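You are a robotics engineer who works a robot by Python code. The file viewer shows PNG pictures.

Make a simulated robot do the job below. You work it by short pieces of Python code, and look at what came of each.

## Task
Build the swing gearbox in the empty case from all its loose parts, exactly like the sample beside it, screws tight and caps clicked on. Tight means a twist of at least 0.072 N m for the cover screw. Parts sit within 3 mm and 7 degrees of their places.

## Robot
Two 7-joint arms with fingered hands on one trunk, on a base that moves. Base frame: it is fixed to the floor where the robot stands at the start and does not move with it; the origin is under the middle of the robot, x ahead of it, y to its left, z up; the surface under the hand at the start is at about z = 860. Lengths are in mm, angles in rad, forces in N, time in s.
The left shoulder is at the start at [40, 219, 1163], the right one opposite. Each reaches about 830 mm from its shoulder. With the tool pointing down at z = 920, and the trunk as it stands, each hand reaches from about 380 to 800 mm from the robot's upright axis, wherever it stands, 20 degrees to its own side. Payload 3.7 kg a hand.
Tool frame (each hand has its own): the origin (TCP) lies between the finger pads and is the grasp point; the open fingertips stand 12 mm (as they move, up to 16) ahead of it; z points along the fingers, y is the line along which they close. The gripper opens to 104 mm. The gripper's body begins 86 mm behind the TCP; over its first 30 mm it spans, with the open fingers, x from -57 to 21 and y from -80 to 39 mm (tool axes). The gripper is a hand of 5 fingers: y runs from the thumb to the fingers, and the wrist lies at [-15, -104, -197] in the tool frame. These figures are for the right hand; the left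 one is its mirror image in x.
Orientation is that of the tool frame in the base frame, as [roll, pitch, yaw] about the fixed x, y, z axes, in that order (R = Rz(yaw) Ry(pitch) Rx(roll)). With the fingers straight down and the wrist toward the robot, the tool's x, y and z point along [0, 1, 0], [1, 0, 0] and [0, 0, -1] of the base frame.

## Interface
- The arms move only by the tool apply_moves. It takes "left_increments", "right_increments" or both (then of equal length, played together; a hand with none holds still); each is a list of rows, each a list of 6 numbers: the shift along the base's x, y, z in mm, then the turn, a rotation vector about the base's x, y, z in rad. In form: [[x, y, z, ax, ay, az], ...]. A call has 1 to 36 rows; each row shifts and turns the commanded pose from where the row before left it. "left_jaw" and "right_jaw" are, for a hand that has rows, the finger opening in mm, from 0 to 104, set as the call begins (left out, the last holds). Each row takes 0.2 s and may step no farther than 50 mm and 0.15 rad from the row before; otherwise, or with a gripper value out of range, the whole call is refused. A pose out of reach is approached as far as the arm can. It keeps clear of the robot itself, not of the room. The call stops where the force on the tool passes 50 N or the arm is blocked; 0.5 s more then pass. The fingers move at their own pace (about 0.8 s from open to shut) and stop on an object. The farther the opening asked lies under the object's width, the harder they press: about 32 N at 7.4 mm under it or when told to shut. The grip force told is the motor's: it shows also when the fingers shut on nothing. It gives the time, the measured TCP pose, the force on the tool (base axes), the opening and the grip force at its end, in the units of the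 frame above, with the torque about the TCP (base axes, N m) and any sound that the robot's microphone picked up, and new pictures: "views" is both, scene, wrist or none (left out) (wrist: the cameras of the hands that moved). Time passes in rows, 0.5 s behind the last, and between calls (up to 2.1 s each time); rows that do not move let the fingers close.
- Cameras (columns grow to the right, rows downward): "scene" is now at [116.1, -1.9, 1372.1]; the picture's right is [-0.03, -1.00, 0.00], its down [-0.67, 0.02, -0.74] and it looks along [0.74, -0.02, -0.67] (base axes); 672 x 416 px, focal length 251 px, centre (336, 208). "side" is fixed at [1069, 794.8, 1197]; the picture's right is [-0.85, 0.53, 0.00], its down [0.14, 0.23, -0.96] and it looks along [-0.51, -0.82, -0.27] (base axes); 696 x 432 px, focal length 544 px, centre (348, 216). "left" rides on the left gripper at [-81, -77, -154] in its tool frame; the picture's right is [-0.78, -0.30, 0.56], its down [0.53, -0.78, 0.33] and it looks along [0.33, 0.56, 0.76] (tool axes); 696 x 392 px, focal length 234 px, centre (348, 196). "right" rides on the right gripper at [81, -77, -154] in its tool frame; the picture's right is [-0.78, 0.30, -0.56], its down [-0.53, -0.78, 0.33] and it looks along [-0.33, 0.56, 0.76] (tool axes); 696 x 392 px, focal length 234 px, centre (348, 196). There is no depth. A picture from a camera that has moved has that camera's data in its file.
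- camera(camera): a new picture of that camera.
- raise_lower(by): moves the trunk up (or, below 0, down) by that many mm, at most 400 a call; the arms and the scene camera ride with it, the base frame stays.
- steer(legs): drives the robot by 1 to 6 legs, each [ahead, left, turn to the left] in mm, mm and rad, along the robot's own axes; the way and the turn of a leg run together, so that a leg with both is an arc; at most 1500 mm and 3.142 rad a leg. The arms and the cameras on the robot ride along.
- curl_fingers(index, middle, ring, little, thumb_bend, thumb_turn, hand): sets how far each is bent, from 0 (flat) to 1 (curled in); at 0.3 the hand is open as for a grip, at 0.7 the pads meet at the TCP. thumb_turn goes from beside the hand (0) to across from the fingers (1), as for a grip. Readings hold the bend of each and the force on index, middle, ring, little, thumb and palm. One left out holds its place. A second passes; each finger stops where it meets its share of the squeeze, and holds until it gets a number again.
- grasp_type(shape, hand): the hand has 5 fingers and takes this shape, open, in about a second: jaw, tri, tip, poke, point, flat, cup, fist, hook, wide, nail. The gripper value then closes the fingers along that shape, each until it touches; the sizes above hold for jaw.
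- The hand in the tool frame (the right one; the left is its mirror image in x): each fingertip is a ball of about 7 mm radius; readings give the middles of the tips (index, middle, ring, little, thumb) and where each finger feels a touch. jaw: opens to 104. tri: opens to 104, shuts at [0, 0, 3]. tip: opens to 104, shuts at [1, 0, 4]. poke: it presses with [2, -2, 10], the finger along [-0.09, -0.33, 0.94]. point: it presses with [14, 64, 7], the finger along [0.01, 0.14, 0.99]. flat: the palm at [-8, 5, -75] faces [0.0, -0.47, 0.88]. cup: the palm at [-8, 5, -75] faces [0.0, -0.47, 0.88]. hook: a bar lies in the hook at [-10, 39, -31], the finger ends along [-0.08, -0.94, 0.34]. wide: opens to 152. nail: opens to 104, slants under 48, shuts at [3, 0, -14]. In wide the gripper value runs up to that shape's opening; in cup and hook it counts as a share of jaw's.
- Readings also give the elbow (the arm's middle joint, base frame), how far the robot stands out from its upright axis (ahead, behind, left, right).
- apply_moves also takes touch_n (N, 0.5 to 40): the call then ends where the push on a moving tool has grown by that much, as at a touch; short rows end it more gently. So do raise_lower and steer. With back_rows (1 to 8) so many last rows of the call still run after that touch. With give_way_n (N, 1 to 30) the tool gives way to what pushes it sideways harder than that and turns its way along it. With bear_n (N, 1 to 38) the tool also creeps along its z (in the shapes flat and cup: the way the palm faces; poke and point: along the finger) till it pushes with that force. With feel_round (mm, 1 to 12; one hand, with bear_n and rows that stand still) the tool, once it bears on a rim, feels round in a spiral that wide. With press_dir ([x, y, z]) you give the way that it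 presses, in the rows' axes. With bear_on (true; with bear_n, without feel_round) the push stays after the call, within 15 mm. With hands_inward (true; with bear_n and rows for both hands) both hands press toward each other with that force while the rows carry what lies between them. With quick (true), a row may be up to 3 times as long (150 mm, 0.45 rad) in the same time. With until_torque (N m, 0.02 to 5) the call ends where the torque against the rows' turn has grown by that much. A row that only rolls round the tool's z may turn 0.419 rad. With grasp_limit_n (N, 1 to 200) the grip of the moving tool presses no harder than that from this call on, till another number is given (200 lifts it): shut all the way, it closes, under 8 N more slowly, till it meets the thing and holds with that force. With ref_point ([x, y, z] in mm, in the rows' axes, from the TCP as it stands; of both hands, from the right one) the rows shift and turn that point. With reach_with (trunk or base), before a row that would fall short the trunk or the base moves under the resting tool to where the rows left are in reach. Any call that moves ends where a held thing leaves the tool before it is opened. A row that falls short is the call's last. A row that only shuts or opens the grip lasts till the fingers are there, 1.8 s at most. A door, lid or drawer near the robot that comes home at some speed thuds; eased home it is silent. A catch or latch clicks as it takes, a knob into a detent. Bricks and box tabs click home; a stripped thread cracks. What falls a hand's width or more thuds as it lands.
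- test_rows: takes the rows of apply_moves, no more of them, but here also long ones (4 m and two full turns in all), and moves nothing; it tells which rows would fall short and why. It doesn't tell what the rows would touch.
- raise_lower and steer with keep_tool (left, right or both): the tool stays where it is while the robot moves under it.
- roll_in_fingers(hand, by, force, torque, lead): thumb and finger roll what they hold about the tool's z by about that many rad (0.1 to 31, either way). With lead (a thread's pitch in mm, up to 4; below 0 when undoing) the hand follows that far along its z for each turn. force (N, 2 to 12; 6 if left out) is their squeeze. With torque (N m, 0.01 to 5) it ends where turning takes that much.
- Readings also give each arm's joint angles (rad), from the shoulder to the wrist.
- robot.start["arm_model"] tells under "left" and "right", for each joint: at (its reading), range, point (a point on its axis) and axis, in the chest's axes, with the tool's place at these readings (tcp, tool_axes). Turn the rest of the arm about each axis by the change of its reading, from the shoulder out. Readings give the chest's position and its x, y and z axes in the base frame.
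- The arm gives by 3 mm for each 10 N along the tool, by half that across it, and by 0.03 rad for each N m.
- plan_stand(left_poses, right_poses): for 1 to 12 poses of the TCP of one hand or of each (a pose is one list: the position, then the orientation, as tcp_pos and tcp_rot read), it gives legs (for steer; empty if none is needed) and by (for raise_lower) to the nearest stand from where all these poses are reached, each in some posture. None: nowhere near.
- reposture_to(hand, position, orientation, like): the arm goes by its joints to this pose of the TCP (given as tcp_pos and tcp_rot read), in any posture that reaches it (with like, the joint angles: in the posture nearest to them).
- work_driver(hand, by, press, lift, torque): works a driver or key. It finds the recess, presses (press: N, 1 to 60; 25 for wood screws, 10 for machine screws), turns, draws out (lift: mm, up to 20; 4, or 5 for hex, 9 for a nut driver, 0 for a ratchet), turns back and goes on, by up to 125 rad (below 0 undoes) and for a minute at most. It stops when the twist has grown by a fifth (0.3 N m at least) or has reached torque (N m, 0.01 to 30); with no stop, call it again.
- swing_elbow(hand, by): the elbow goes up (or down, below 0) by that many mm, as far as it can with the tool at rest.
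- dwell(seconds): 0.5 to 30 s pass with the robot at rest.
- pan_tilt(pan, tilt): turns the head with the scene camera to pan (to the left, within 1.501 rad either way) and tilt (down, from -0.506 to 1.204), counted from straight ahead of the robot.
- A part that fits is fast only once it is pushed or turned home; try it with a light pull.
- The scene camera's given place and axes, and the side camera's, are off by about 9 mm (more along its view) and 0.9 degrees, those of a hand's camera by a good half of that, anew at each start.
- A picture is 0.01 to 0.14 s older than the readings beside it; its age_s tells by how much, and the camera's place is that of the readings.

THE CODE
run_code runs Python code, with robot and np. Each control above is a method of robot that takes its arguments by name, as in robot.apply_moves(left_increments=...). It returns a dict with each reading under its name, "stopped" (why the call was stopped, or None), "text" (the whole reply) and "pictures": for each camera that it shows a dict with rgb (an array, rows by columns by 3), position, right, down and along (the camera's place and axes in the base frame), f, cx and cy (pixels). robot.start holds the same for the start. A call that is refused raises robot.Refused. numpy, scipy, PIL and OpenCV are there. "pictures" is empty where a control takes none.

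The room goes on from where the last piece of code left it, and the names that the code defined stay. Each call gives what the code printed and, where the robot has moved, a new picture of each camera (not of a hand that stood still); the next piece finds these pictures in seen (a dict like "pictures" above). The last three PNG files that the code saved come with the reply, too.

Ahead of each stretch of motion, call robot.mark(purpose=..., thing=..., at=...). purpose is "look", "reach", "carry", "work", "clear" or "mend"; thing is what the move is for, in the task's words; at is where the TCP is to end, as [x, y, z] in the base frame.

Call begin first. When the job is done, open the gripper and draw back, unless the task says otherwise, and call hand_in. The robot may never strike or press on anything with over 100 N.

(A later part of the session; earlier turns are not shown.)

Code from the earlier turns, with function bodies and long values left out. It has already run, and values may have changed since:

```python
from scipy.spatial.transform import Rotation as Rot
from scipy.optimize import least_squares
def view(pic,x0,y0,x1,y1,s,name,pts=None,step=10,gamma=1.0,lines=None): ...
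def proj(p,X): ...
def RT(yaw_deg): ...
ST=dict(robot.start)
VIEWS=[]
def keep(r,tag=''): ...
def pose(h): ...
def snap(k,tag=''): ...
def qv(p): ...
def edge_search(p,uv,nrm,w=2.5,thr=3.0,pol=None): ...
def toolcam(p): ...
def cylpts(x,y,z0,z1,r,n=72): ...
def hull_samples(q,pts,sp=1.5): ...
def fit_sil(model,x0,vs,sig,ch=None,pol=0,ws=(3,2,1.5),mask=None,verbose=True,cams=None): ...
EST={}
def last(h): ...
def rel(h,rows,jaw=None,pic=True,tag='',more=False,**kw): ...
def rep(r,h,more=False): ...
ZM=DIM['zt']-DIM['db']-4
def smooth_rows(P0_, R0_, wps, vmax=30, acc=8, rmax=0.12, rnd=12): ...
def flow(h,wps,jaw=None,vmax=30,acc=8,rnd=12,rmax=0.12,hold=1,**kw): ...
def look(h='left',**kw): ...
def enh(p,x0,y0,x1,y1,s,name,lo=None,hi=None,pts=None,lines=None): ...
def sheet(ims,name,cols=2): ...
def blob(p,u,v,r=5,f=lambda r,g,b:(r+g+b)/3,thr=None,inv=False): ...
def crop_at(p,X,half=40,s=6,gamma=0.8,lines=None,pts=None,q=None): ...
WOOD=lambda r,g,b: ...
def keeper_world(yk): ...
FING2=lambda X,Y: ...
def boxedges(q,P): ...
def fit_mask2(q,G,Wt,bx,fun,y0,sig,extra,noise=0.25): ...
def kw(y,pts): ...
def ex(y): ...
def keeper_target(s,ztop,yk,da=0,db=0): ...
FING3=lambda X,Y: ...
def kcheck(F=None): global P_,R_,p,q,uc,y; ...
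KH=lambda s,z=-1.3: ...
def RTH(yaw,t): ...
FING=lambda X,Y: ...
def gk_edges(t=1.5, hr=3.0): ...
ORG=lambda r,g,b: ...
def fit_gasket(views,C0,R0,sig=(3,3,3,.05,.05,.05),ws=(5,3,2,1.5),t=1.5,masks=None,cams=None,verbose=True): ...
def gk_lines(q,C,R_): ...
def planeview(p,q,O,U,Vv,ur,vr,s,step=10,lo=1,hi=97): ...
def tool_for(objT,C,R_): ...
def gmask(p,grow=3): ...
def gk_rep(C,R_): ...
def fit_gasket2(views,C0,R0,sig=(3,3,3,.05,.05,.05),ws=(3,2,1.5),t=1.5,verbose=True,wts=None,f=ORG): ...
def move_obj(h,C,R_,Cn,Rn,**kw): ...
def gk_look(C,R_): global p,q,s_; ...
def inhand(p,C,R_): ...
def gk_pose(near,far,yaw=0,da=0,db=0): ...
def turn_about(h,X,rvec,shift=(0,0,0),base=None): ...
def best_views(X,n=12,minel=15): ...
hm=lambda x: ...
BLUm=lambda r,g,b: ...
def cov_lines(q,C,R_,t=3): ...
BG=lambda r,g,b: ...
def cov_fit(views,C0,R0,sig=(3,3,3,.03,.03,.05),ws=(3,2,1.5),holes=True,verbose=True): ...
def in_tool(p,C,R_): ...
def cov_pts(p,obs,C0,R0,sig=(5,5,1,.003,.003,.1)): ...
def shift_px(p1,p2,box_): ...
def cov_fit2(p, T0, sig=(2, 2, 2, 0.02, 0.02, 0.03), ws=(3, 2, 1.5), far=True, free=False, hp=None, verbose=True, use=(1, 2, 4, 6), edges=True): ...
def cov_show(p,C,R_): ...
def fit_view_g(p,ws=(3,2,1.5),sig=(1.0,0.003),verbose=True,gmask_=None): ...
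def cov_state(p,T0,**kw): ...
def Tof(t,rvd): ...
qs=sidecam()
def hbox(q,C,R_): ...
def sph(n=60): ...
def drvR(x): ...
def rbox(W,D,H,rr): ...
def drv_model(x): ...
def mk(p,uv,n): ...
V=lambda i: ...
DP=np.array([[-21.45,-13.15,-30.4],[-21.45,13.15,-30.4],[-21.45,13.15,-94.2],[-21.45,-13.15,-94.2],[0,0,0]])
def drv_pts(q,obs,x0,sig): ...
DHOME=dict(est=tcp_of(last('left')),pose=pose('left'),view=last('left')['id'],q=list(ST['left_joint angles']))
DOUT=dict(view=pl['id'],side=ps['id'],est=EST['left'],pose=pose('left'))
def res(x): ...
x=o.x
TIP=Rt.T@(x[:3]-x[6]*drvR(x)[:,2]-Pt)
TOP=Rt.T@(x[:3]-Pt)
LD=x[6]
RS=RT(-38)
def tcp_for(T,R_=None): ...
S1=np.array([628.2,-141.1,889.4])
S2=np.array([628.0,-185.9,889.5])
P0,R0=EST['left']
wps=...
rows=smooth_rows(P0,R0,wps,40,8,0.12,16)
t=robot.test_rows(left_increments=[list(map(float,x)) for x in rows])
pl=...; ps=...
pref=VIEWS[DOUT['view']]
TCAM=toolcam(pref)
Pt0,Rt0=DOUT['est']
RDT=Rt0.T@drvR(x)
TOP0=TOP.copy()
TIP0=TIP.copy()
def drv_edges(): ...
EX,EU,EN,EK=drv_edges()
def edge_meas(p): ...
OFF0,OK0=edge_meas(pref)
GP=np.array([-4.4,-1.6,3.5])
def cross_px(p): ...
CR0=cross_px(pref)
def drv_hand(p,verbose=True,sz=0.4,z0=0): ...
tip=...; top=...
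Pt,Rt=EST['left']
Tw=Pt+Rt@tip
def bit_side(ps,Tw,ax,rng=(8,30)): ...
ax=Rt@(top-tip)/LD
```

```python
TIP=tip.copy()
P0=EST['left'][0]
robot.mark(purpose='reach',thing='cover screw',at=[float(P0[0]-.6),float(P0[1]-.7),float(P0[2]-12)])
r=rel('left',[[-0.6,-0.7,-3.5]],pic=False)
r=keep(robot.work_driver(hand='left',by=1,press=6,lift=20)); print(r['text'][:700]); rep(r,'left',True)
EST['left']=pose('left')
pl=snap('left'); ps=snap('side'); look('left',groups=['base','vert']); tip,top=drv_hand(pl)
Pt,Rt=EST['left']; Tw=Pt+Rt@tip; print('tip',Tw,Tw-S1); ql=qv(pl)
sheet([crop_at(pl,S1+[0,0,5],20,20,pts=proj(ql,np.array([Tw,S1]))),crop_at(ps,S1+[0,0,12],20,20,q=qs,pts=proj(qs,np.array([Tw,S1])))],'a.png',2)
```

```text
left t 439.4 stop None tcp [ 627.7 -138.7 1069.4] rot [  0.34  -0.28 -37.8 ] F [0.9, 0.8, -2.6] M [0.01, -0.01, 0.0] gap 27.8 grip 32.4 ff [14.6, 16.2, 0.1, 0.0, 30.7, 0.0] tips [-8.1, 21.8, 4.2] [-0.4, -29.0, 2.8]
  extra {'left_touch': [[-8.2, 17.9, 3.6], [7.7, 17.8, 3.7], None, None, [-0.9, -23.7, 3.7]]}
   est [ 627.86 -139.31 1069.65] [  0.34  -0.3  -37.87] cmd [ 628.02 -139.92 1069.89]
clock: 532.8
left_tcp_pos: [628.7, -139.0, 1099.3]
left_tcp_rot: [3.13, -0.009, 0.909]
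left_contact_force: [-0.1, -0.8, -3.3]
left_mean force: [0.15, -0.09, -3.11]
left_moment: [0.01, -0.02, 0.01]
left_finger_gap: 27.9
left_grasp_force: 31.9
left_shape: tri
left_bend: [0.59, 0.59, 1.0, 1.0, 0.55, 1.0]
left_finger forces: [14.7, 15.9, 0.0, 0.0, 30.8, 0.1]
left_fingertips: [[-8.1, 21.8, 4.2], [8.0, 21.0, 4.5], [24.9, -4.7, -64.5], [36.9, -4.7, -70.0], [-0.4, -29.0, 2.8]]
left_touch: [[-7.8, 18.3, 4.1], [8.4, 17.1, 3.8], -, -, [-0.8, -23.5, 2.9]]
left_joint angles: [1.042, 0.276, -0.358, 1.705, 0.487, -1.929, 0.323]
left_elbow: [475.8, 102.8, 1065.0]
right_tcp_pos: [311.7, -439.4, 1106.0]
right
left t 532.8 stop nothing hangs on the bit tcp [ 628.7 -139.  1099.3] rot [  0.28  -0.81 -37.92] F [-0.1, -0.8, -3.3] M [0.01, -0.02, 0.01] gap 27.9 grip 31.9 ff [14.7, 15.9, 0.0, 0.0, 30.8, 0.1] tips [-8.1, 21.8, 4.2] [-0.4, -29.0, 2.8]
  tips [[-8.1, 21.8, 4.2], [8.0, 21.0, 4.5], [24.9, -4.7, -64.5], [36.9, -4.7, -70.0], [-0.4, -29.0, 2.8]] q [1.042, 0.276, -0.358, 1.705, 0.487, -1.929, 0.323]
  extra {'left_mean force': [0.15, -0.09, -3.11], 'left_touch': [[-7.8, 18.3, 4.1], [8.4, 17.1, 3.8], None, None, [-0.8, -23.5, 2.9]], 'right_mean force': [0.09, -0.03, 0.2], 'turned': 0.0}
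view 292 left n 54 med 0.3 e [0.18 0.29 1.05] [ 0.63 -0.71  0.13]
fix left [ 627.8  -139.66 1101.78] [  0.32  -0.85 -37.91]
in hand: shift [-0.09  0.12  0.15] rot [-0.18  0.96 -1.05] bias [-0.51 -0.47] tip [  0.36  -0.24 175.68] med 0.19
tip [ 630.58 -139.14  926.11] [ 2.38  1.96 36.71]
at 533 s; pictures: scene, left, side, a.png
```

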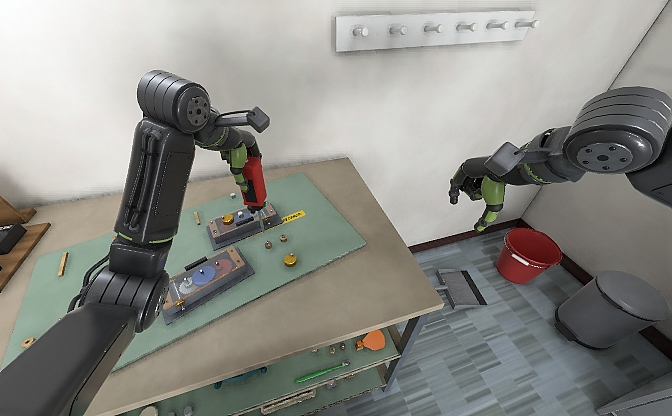

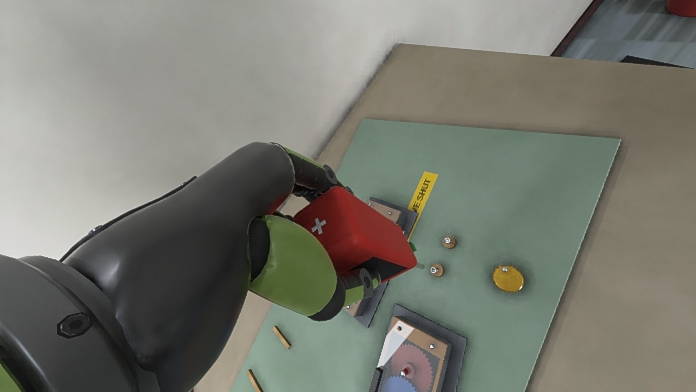

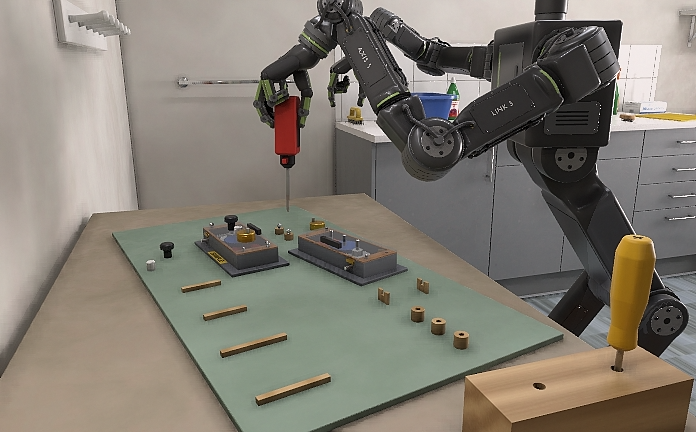

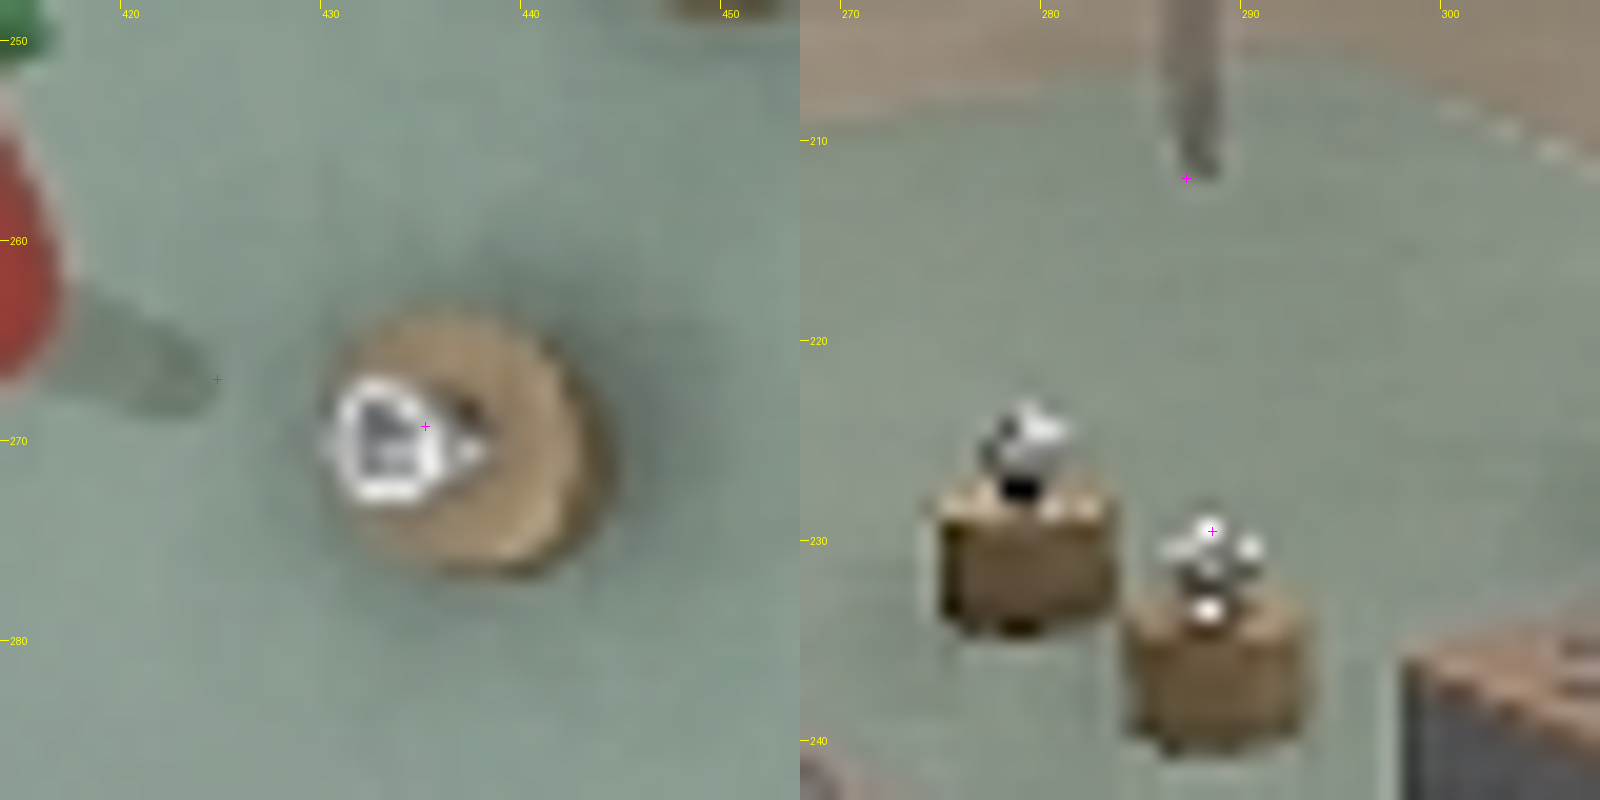

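```python
print(r['text'][700:])
enh(pl,405,225,465,290,14,'a.png',30,230)
enh(ps,270,200,305,245,20,'b.png',30,230)
```

```text
_tcp_rot: [3.139, 0.001, 1.275]
right_contact_force: [0.2, -1.0, -0.4]
right_mean force: [0.09, -0.03, 0.2]
right_moment: [-0.01, 0.0, 0.05]
right_finger_gap: 56.7
right_grasp_force: 0.0
right_shape: tip
right_bend: [0.48, 0.93, 0.95, 0.97, 0.48, 1.0]
right_finger forces: [0.1, 0.0, 0.0, 0.1, 0.0, 0.1]
right_fingertips: [[0.5, 35.5, 4.1], [-8.4, -2.2, -47.1], [-24.5, -6.4, -54.2], [-37.1, -8.6, -61.3], [0.1, -37.5, 3.3]]
right_joint angles: [1.641, 1.216, -1.278, 2.154, 1.358, -1.365, 0.73]
right_elbow: [-59.0, -526.9, 1219.9]
trunk travel left (down, up): [-440.0, 31.0]
robot x, y, heading: [50.7, 1.1, -0.519]
stands out: [629.0, 314.0, 366.0, 581.0]
chest position: [55.2, -2.3, 1204.5]
chest axes: [[0.8676, -0.4972, -0.0028], [0.4973, 0.8676, 0.0008], [0.002, -0.0021, 1.0]]
head pan, tilt: [-0.031, 0.733]
turned: 0.0
stopped: nothing hangs on the bit
at 533 s; pictures: a.png, b.png
```

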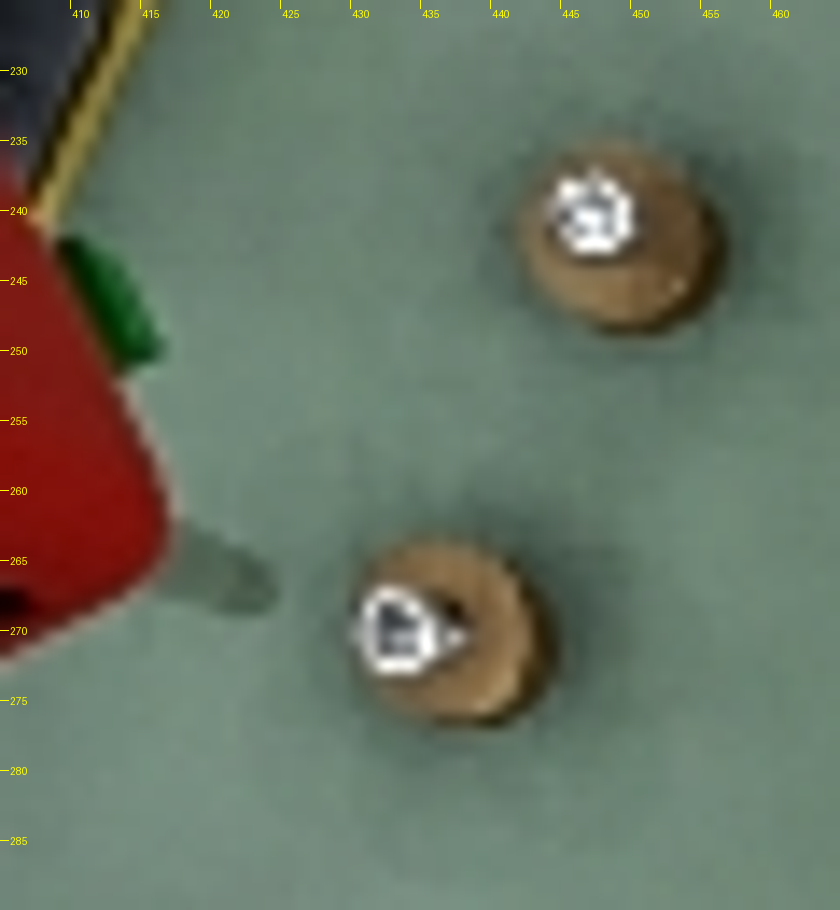

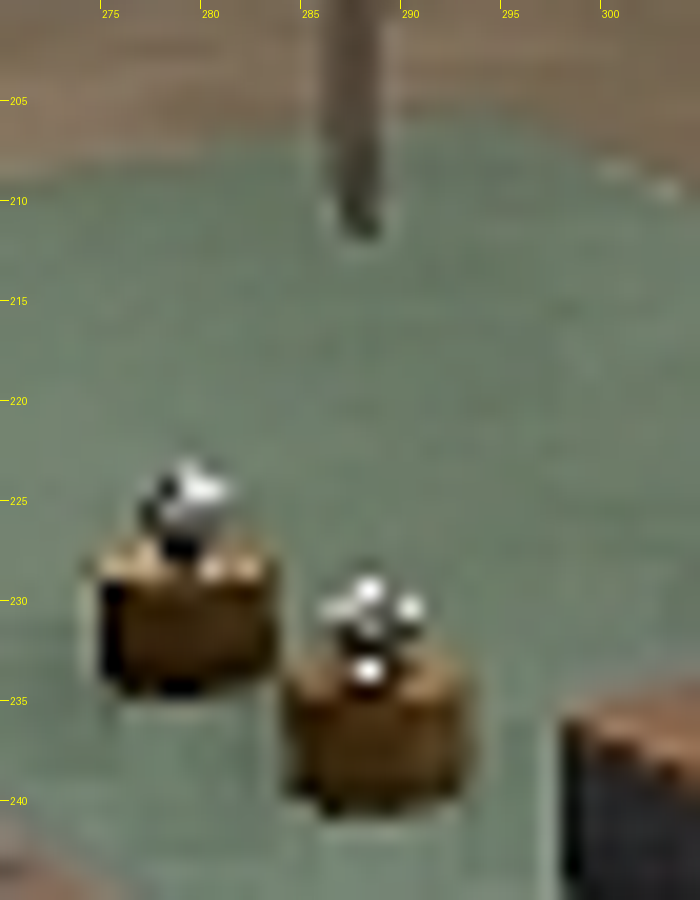

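```python
ql=qv(pl)
print('S2 check',proj(ql,S2),blob(pl,447.5,240.3,4.5), proj(qs,S2))
def solve_xy(obs,z,x0):
    o=least_squares(lambda x: np.concatenate([(proj(q,np.r_[x,z])[0]-uv)*w for q,uv,w in obs]),x0[:2]); return np.r_[o.x,z],o.fun.round(2)
print(solve_xy([(ql,np.array([433.4,270.0]),np.array([1,1])),(qs,np.array([288.5,230.2]),np.array([1,.2]))],889.4,S1))
print(solve_xy([(ql,np.array([447.4,240.3]),np.array([1,1])),(qs,np.array([279.5,224.3]),np.array([1,.2]))],889.4,S2))
ax=Rt@(top-tip)/LD; print('ax',ax,bit_side(ps,Tw,ax,(6,50)).round(2))
print(solve_xy([(ql,np.array([424.3,267.2]),np.array([.6,1])),(qs,np.array([287.8,212]),np.array([1,.2]))],926.1,S1))
# holder fit in this picture
def hold_model(x): return cylpts(x[0],x[1],ZM,ZM+11,x[2])
for S in (S1,S2): fit_sil(hold_model,[S[0],S[1],9.2],[pl],[2,2,.3],ch=WOOD,pol=-1)
for S in (S1,S2): fit_sil(hold_model,[S[0],S[1],9.2],[VIEWS[i] for i in (88,119,275)],[2,2,.3],ch=WOOD,pol=-1)
```

```text
S2 check [[447.71 240.66]] (np.float64(447.178694624553), np.float64(240.41707068691167)) [[279.05 224.09]]
(array([ 629.99, -138.95,  889.4 ]), array([ 0.1 ,  0.13, -0.24, -0.04]))
(array([ 628.15, -185.98,  889.4 ]), array([ 0.24,  0.28, -0.54, -0.03]))
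ax [-0.04 -0.02  1.  ] [0.36 0.36 0.45 0.39 0.32 0.32 0.32 0.33 0.42 0.47 0.58 0.57 0.43 0.52 0.54 0.69 0.67 0.66 0.66 0.62 0.63 0.59]
(array([ 630.59, -138.58,  926.1 ]), array([ 0.23,  0.16, -0.33, -0.  ]))
[ 629.38 -140.45    9.01] n 33 med px 0.13
[ 629.07 -186.06    9.16] n 33 med px 0.07
[ 628.34 -141.12    9.01] n 207 med px 0.17
[ 628.18 -186.06    9.01] n 241 med px 0.21
at 533 s; pictures: none, as the robot has not moved
```

```python
TIP=tip.copy(); TOP=top.copy()
def upright(yaw,tip=None,top=None):
    tip=TIP if tip is None else tip; top=TOP if top is None else top
    R_=RT(yaw); a=R_@(top-tip); a/=np.linalg.norm(a); c=np.cross(a,[0,0,1.]); return Rot.from_rotvec(c).as_matrix()@R_
SL=np.array([629.6,-139.3,889.4])
RU=upright(-38); Pn=tcp_for(SL+[0,0,4],RU)
robot.mark(purpose='mend',thing='cover screw',at=[float(v) for v in Pn])
r=keep(robot.swing_elbow(hand='left',by=130)); rep(r,'left',True); print(ST['left_elbow'])
pl=snap('left'); look('left',groups=['base','vert'])
r=flow('left',[(Pn,RU)],vmax=10,acc=4,hold=2,more=True)
def tipcheck(S,name='a.png',dz=4):
    global pl,ps,tip,top,Tw,ql
    pl=last('left'); ps=snap('side'); look('left',groups=['base','vert']); tip,top=drv_hand(pl)
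    Pt,Rt=EST['left']; Tw=Pt+Rt@tip; ax=Rt@(top-tip)/LD; print('tip',Tw,'rel',Tw-S,'axis',ax.round(3),'side du',np.median(bit_side(ps,Tw,ax)).round(2)); ql=qv(pl)
    sheet([crop_at(pl,S+[0,0,dz],18,22,pts=proj(ql,np.array([Tw,S]))),crop_at(ps,S+[0,0,dz+4],18,22,q=qs,pts=proj(qs,np.array([Tw,S])))],name,2)
tipcheck(SL)
fit_sil(hold_model,[S2[0],S2[1],9.0],[pl],[2,2,.1],ch=WOOD,pol=-1)
```

```text
left t 534.5 stop None tcp [ 627.8 -137.7 1098.3] rot [  0.31  -0.7  -37.92] F [0.0, 0.3, -2.8] M [0.03, 0.0, 0.02] gap 27.8 grip 32.1 ff [14.7, 15.9, 0.0, 0.1, 30.5, 0.0] tips [-8.1, 21.8, 4.2] [-0.4, -29.0, 2.8]
  tips [[-8.1, 21.8, 4.2], [8.0, 21.0, 4.5], [24.9, -4.7, -64.5], [36.9, -4.7, -70.0], [-0.4, -29.0, 2.8]] q [1.494, 0.707, -1.15, 1.703, 1.079, -1.485, 0.766]
  extra {'left_touch': [[-7.4, 18.4, 4.4], [8.6, 18.2, 3.9], None, None, [-0.7, -23.5, 3.9]]}
[511.9, 208.8, 1188.5]
view 294 left n 54 med 0.25 e [0.29 0.49 1.98] [ 1.41 -1.49 -0.66]
fix left [ 627.86 -138.51 1100.82] [  0.28  -0.7  -37.91]
rows 7
left t 536.6 stop None tcp [ 634.2 -136.8 1064.4] rot [ -1.27   0.78 -37.81] F [0.7, -0.3, -3.6] M [0.0, 0.03, -0.01] gap 27.8 grip 31.7 ff [14.7, 15.8, 0.0, 0.1, 30.5, 0.0] tips [-8.1, 21.8, 4.2] [-0.4, -29.0, 2.8]
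  tips [[-8.1, 21.8, 4.2], [8.0, 21.0, 4.5], [24.9, -4.7, -64.5], [36.9, -4.7, -70.0], [-0.4, -29.0, 2.8]] q [1.419, 0.728, -1.15, 1.693, 1.065, -1.415, 0.757]
  extra {'left_mean force': [0.11, -0.11, -3.0], 'left_touch': [[-7.9, 17.9, 4.3], [7.6, 18.0, 3.8], None, None, [-1.5, -24.4, 3.4]], 'right_mean force': [-0.25, 0.11, -0.13]}
   est [ 634.47 -136.83 1065.61] [ -1.34   0.8  -37.83] cmd [ 633.66 -136.53 1069.01]
view 295 left n 51 med 0.32 e [-0.2   0.13  0.51] [0.45 0.28 0.13]
fix left [ 634.49 -136.64 1067.31] [ -1.39   0.84 -37.84]
in hand: shift [-0.21  0.18 -0.01] rot [-0.23  1.32 -0.73] bias [-0.43 -0.49] tip [  1.31  -0.02 175.48] med 0.19
tip [ 631.55 -138.74  891.86] rel [1.95 0.56 2.46] axis [-0.01 -0.01  1.  ] side du 1.06
[ 629.26 -185.74    9.05] n 35 med px 0.09
at 537 s; pictures: scene, left, side, a.png
```

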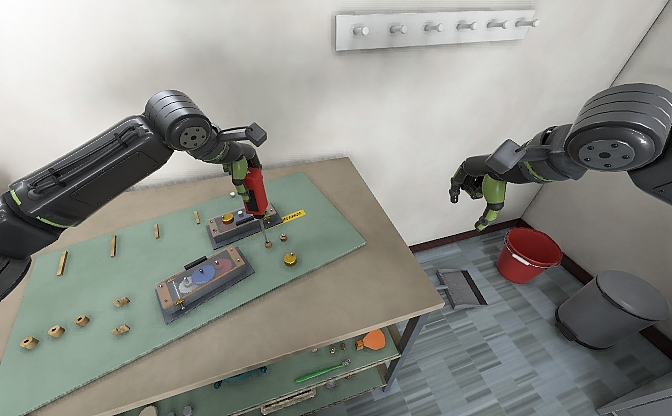

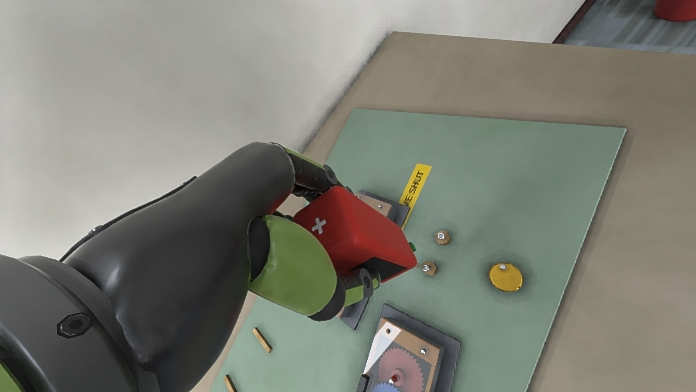

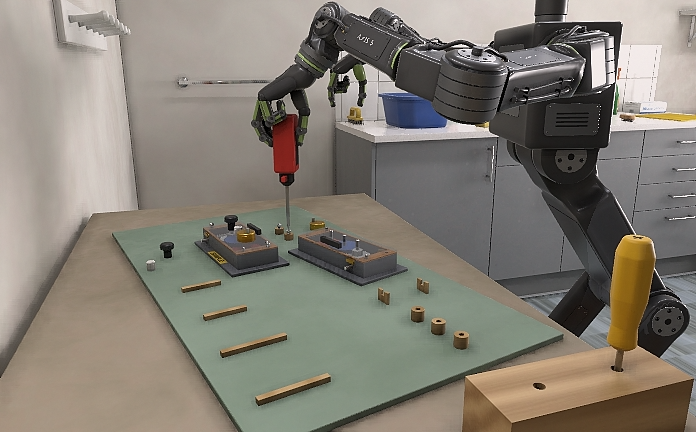

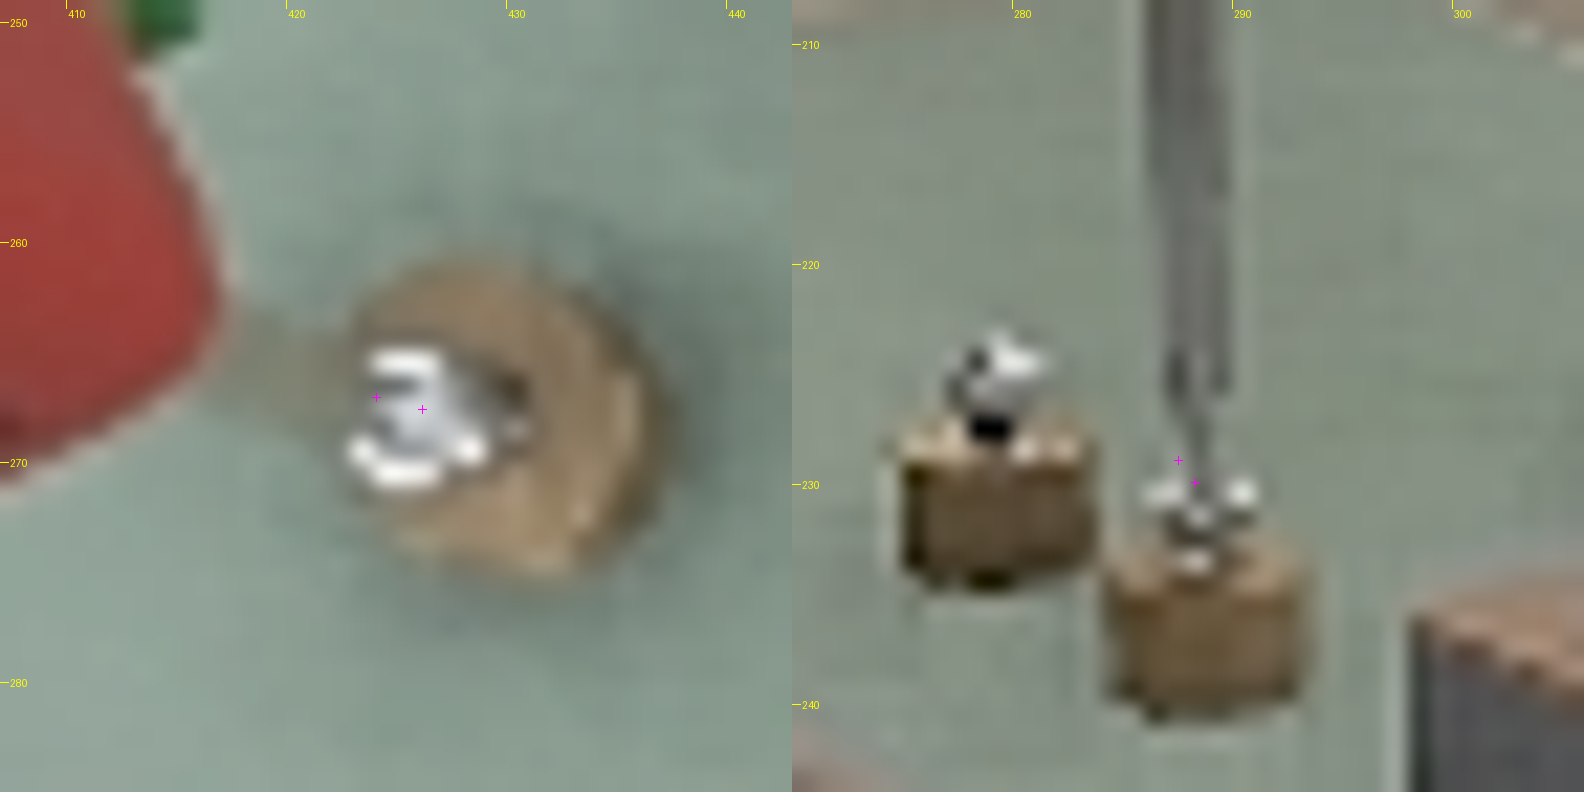

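```python
P0=EST['left'][0]
robot.mark(purpose='mend',thing='cover screw',at=[float(P0[0]),float(P0[1]),float(P0[2]-5)])
r=rel('left',[[0,0,0]]*8,bear_n=4,press_dir=[0,0,-1])
tipcheck(SL)
```

```text
left t 538.4 stop None tcp [ 634.1 -136.8 1057.1] rot [ -1.27   0.78 -37.81] F [0.4, 0.0, 2.3] M [0.03, -0.06, -0.01] gap 27.9 grip 31.8 ff [14.8, 16.0, 0.1, 0.0, 30.8, 0.0] tips [-8.1, 21.8, 4.2] [0.2, -28.2, 2.6]
  extra {'left_mean force': [-0.05, 0.04, -1.31], 'left_touch': [[-7.5, 17.7, 3.4], [8.1, 18.3, 3.4], None, None, [0.4, -24.7, 3.1]], 'right_mean force': [-0.03, 0.26, 0.04]}
   est [ 633.93 -136.88 1058.18] [ -1.3    0.8  -37.84] cmd [ 634.49 -136.64 1067.31]
view 297 left n 49 med 0.26 e [ 0.22 -0.43  0.45] [-0.19 -0.15 -0.1 ]
fix left [ 634.01 -137.43 1059.73] [ -1.34   0.82 -37.87]
in hand: shift [-0.15  0.25 -0.23] rot [-0.22  1.22 -0.8 ] bias [-0.45 -0.44] tip [  1.09   0.04 175.27] med 0.17
tip [ 631.09 -139.6   884.48] rel [ 1.49 -0.3  -4.92] axis [-0.01 -0.    1.  ] side du 0.92
at 538 s; pictures: scene, left, side, a.png
```

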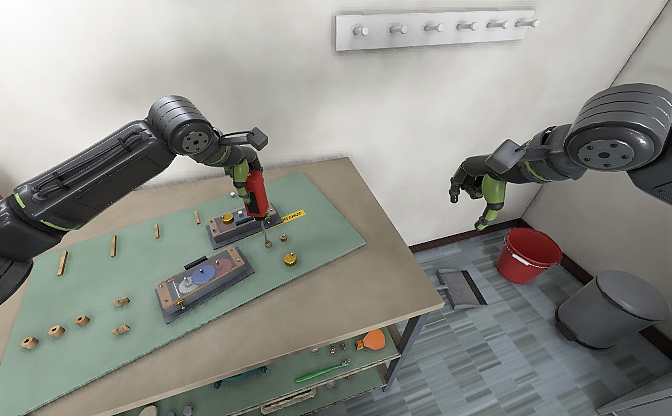

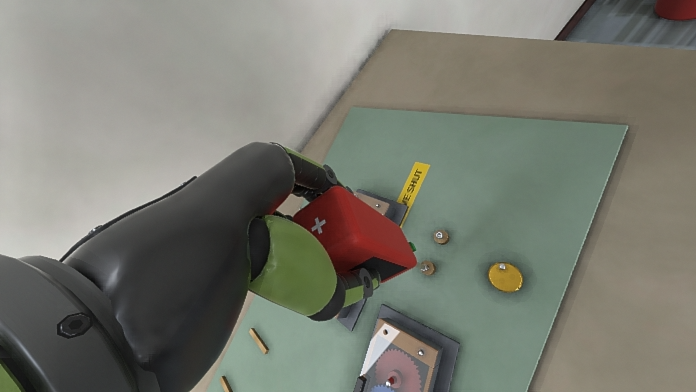

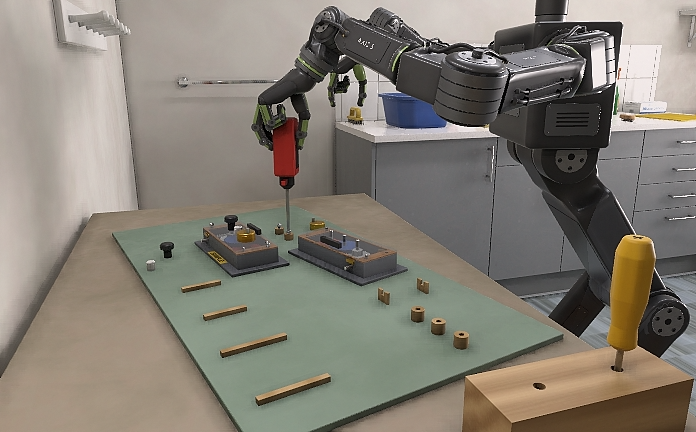

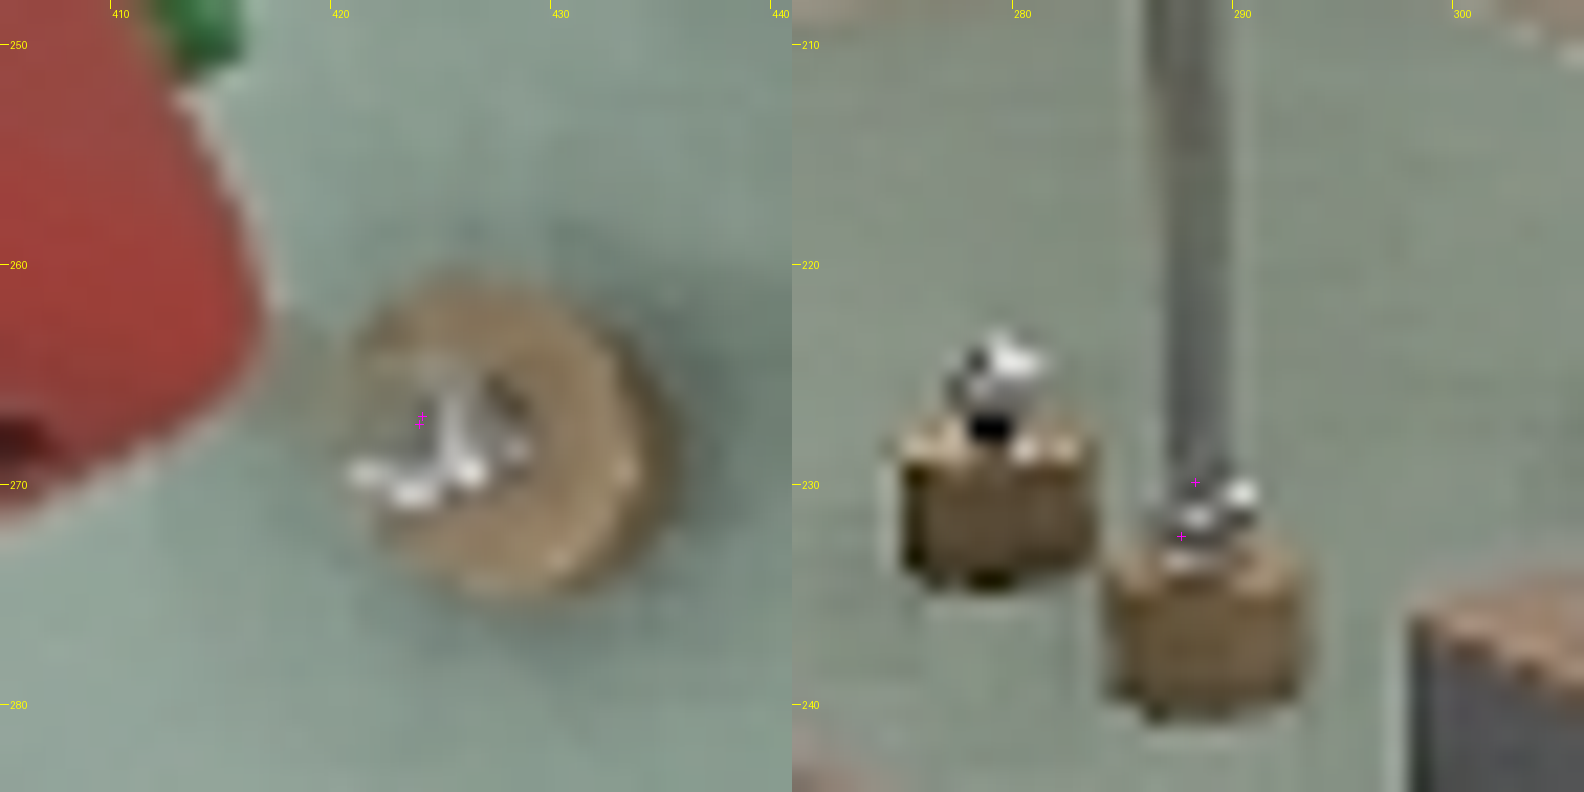

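```python
P0=EST['left'][0]
robot.mark(purpose='mend',thing='cover screw',at=[float(P0[0]-1.5),float(P0[1]-2),float(P0[2])])
r=rel('left',[[-0.4,-0.5,0]]*4+[[0,0,0]]*2,bear_n=4,press_dir=[0,0,-1])
tipcheck(S1,'a.png')
```

```text
left t 539.8 stop None tcp [ 632.4 -137.6 1058.9] rot [ -1.27   0.78 -37.81] F [-0.1, -0.7, 0.9] M [0.03, -0.01, -0.01] gap 27.9 grip 32.1 ff [14.6, 16.1, 0.0, 0.0, 30.7, 0.0] tips [-8.1, 21.8, 4.2] [0.2, -28.2, 2.6]
  extra {'left_mean force': [0.28, -0.19, 0.79], 'left_touch': [[-7.8, 18.1, 3.4], [8.1, 17.6, 3.8], None, None, [-0.9, -24.0, 3.1]], 'right_mean force': [-0.41, -0.38, 0.14]}
   est [ 632.23 -138.82 1059.72] [ -1.33   0.79 -37.85] cmd [ 632.41 -139.43 1059.73]
view 299 left n 49 med 0.37 e [ 0.15 -0.01  0.46] [ 0.   -0.17  0.5 ]
fix left [ 631.98 -139.21 1061.01] [ -1.37   0.75 -37.85]
in hand: shift [-0.14  0.22 -0.08] rot [-0.35  1.91 -0.76] bias [-0.44 -0.47] tip [  3.16   0.37 175.34] med 0.19
tip [ 630.75 -140.1   885.64] rel [ 2.55  1.   -3.76] axis [-0.02 -0.01  1.  ] side du 0.91
at 540 s; pictures: scene, side, a.png
```

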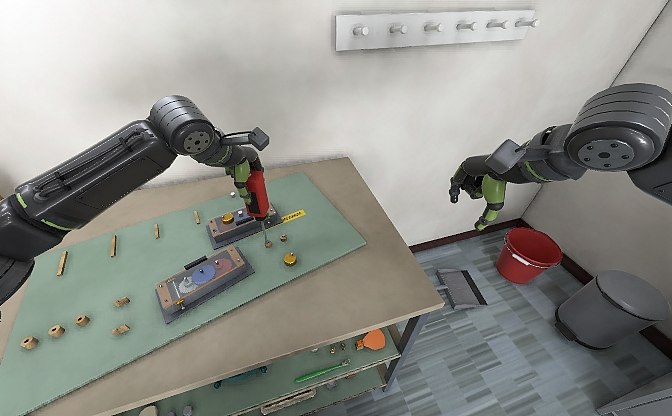

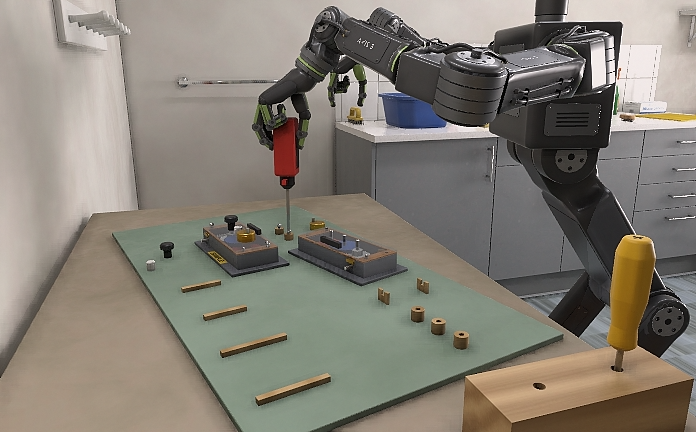

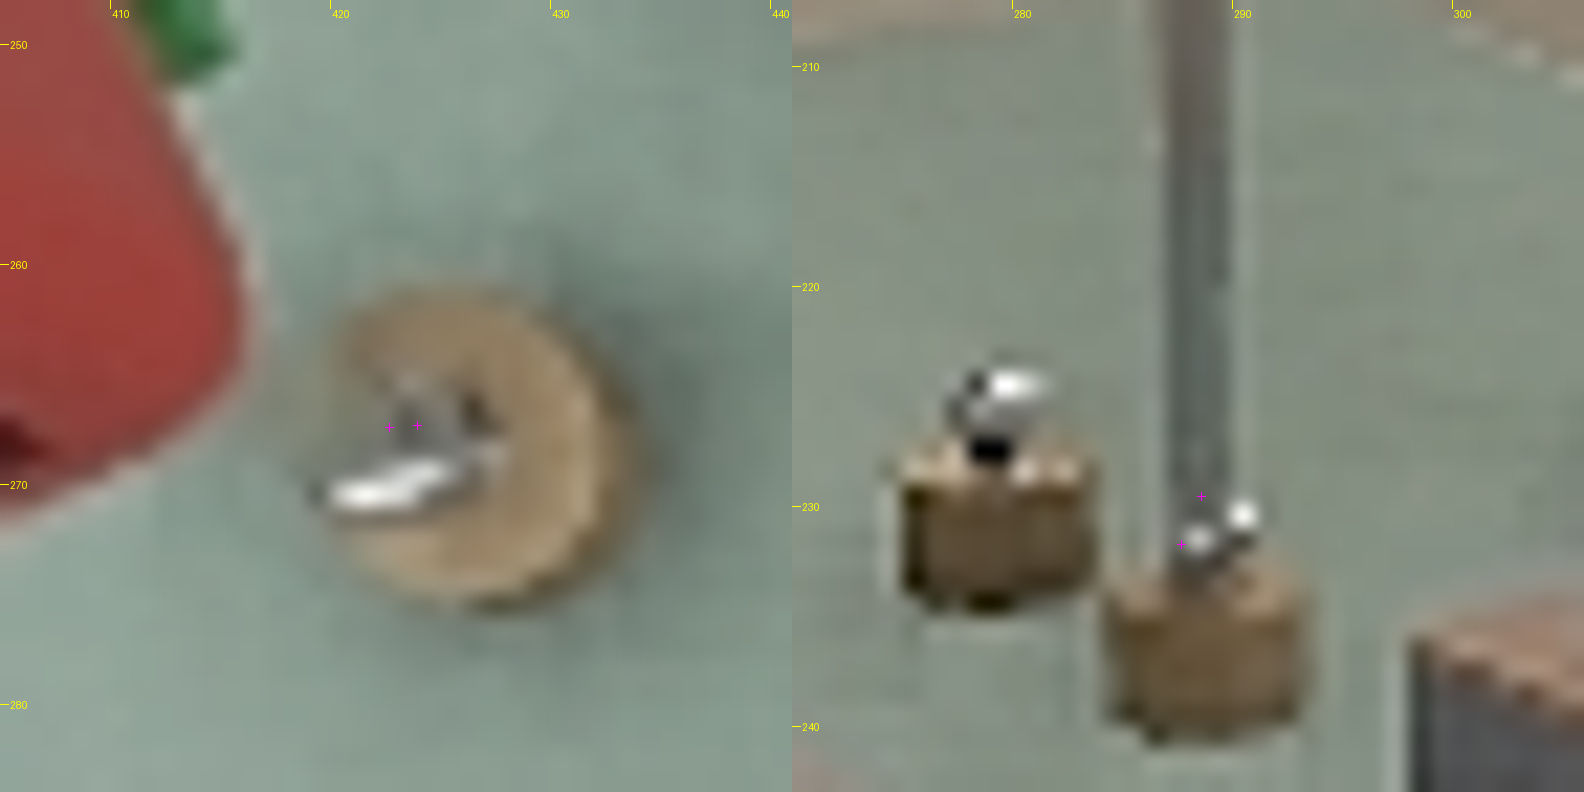

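```python
P0=EST['left'][0]
robot.mark(purpose='carry',thing='cover screw',at=[float(P0[0]),float(P0[1]),float(P0[2]+20)])
r=rel('left',[[0,0,1.5],[0,0,2],[0,0,2.5],[0,0,3],[0,0,3],[0,0,4],[0,0,4],[0,0,2],[0,0,0]])
tipcheck(S1,'a.png',dz=8)
```

```text
left t 541.7 stop None tcp [ 632.2 -138.9 1079.1] rot [ -1.31   0.86 -37.86] F [-0.2, -0.3, -2.9] M [-0.01, -0.01, 0.01] gap 27.8 grip 31.9 ff [14.7, 15.9, 0.1, 0.0, 30.5, 0.0] tips [-8.1, 21.8, 4.2] [0.2, -28.2, 2.6]
  extra {'left_touch': [[-8.3, 18.6, 4.0], [8.3, 18.0, 4.5], None, None, [0.7, -24.0, 3.3]]}
   est [ 631.93 -139.28 1079.49] [ -1.3    0.85 -37.81] cmd [ 631.98 -139.21 1083.01]
view 301 left n 52 med 0.23 e [ 0.18 -0.2   1.3 ] [ 0.3  -0.82 -0.26]
fix left [ 631.95 -139.84 1081.27] [ -1.26   0.8  -37.78]
in hand: shift [-0.22  0.19  0.04] rot [-0.18  1.41 -0.76] bias [-0.45 -0.45] tip [  1.58  -0.15 175.52] med 0.19
tip [ 629.3  -141.3   905.76] rel [ 1.1  -0.2  16.36] axis [-0.01 -0.01  1.  ] side du 0.89
at 542 s; pictures: scene, left, side, a.png
```

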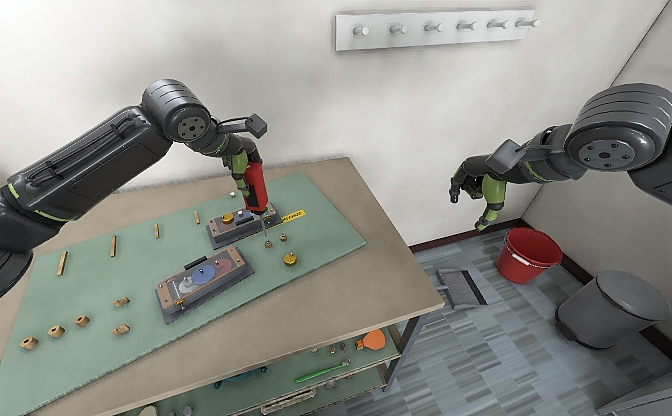

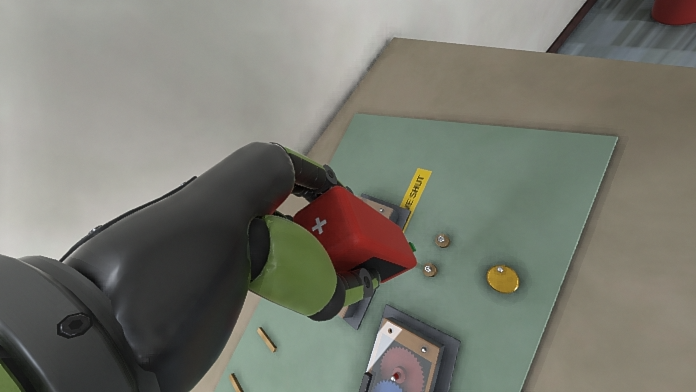

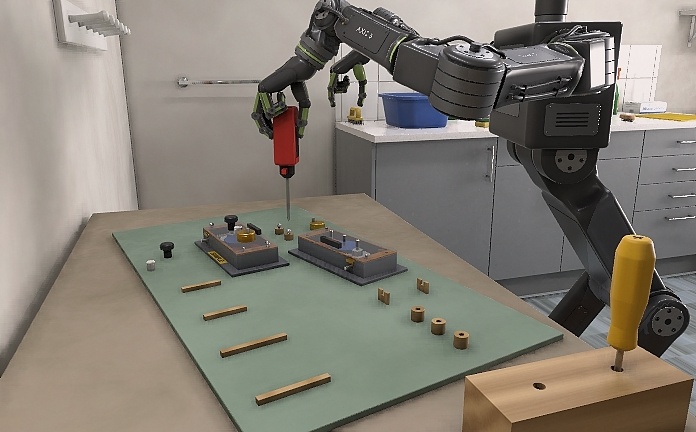

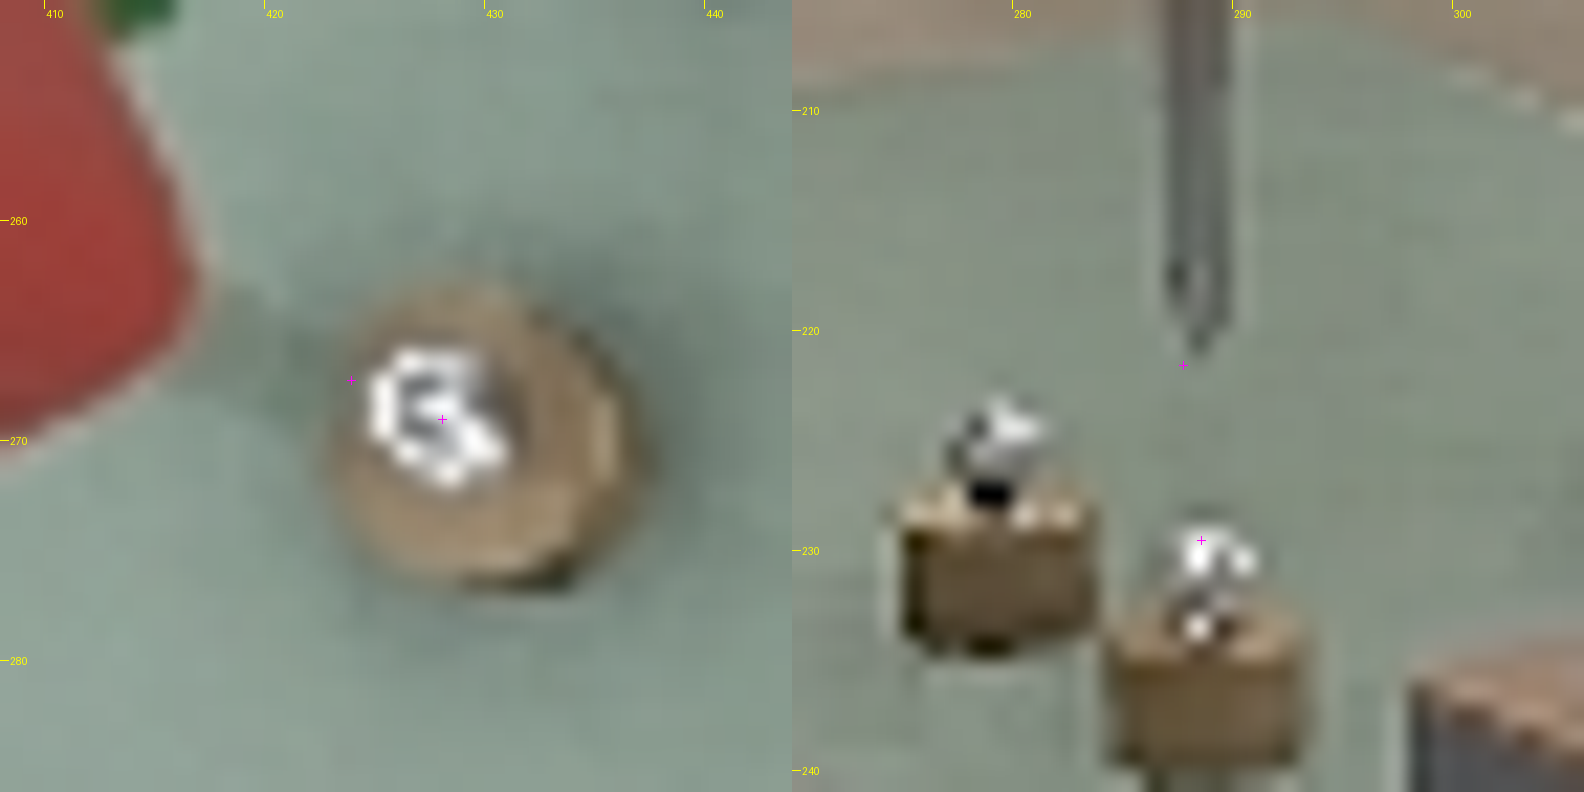

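```python
P0=EST['left'][0]
robot.mark(purpose='mend',thing='cover screw',at=[float(P0[0]),float(P0[1]),float(P0[2]-15)])
r=rel('left',[[-0.2,-0.4,-5],[-0.2,-0.4,-5],[0,0,-3],[0,0,0],[0,0,0]])
tipcheck(S1,'a.png')
```

```text
left t 542.8 stop None tcp [ 631.7 -140.2 1066.7] rot [ -1.31   0.86 -37.86] F [-0.1, 1.1, -2.1] M [-0.04, -0.03, 0.03] gap 27.8 grip 32.0 ff [14.7, 16.0, 0.0, 0.0, 30.5, 0.0] tips [-8.1, 21.8, 4.2] [0.2, -28.2, 2.6]
  extra {'left_mean force': [-0.14, -0.04, -3.19], 'left_touch': [[-8.0, 18.7, 3.8], [8.0, 18.2, 4.0], None, None, [0.5, -24.0, 3.1]], 'right_mean force': [0.01, -0.02, -0.05]}
   est [ 631.96 -140.29 1067.5 ] [ -1.28   0.85 -37.8 ] cmd [ 631.55 -140.64 1068.27]
view 303 left n 51 med 0.36 e [-0.54 -0.21  0.67] [0.02 0.6  0.65]
fix left [ 632.14 -140.07 1067.89] [ -1.3    0.94 -37.74]
in hand: shift [-0.18  0.19  0.01] rot [-0.23  1.43 -0.76] bias [-0.49 -0.53] tip [  1.66  -0.02 175.49] med 0.17
tip [ 629.21 -141.53  892.43] rel [ 1.01 -0.43  3.03] axis [-0.01 -0.01  1.  ] side du 0.75
at 543 s; pictures: scene, left, side, a.png
```

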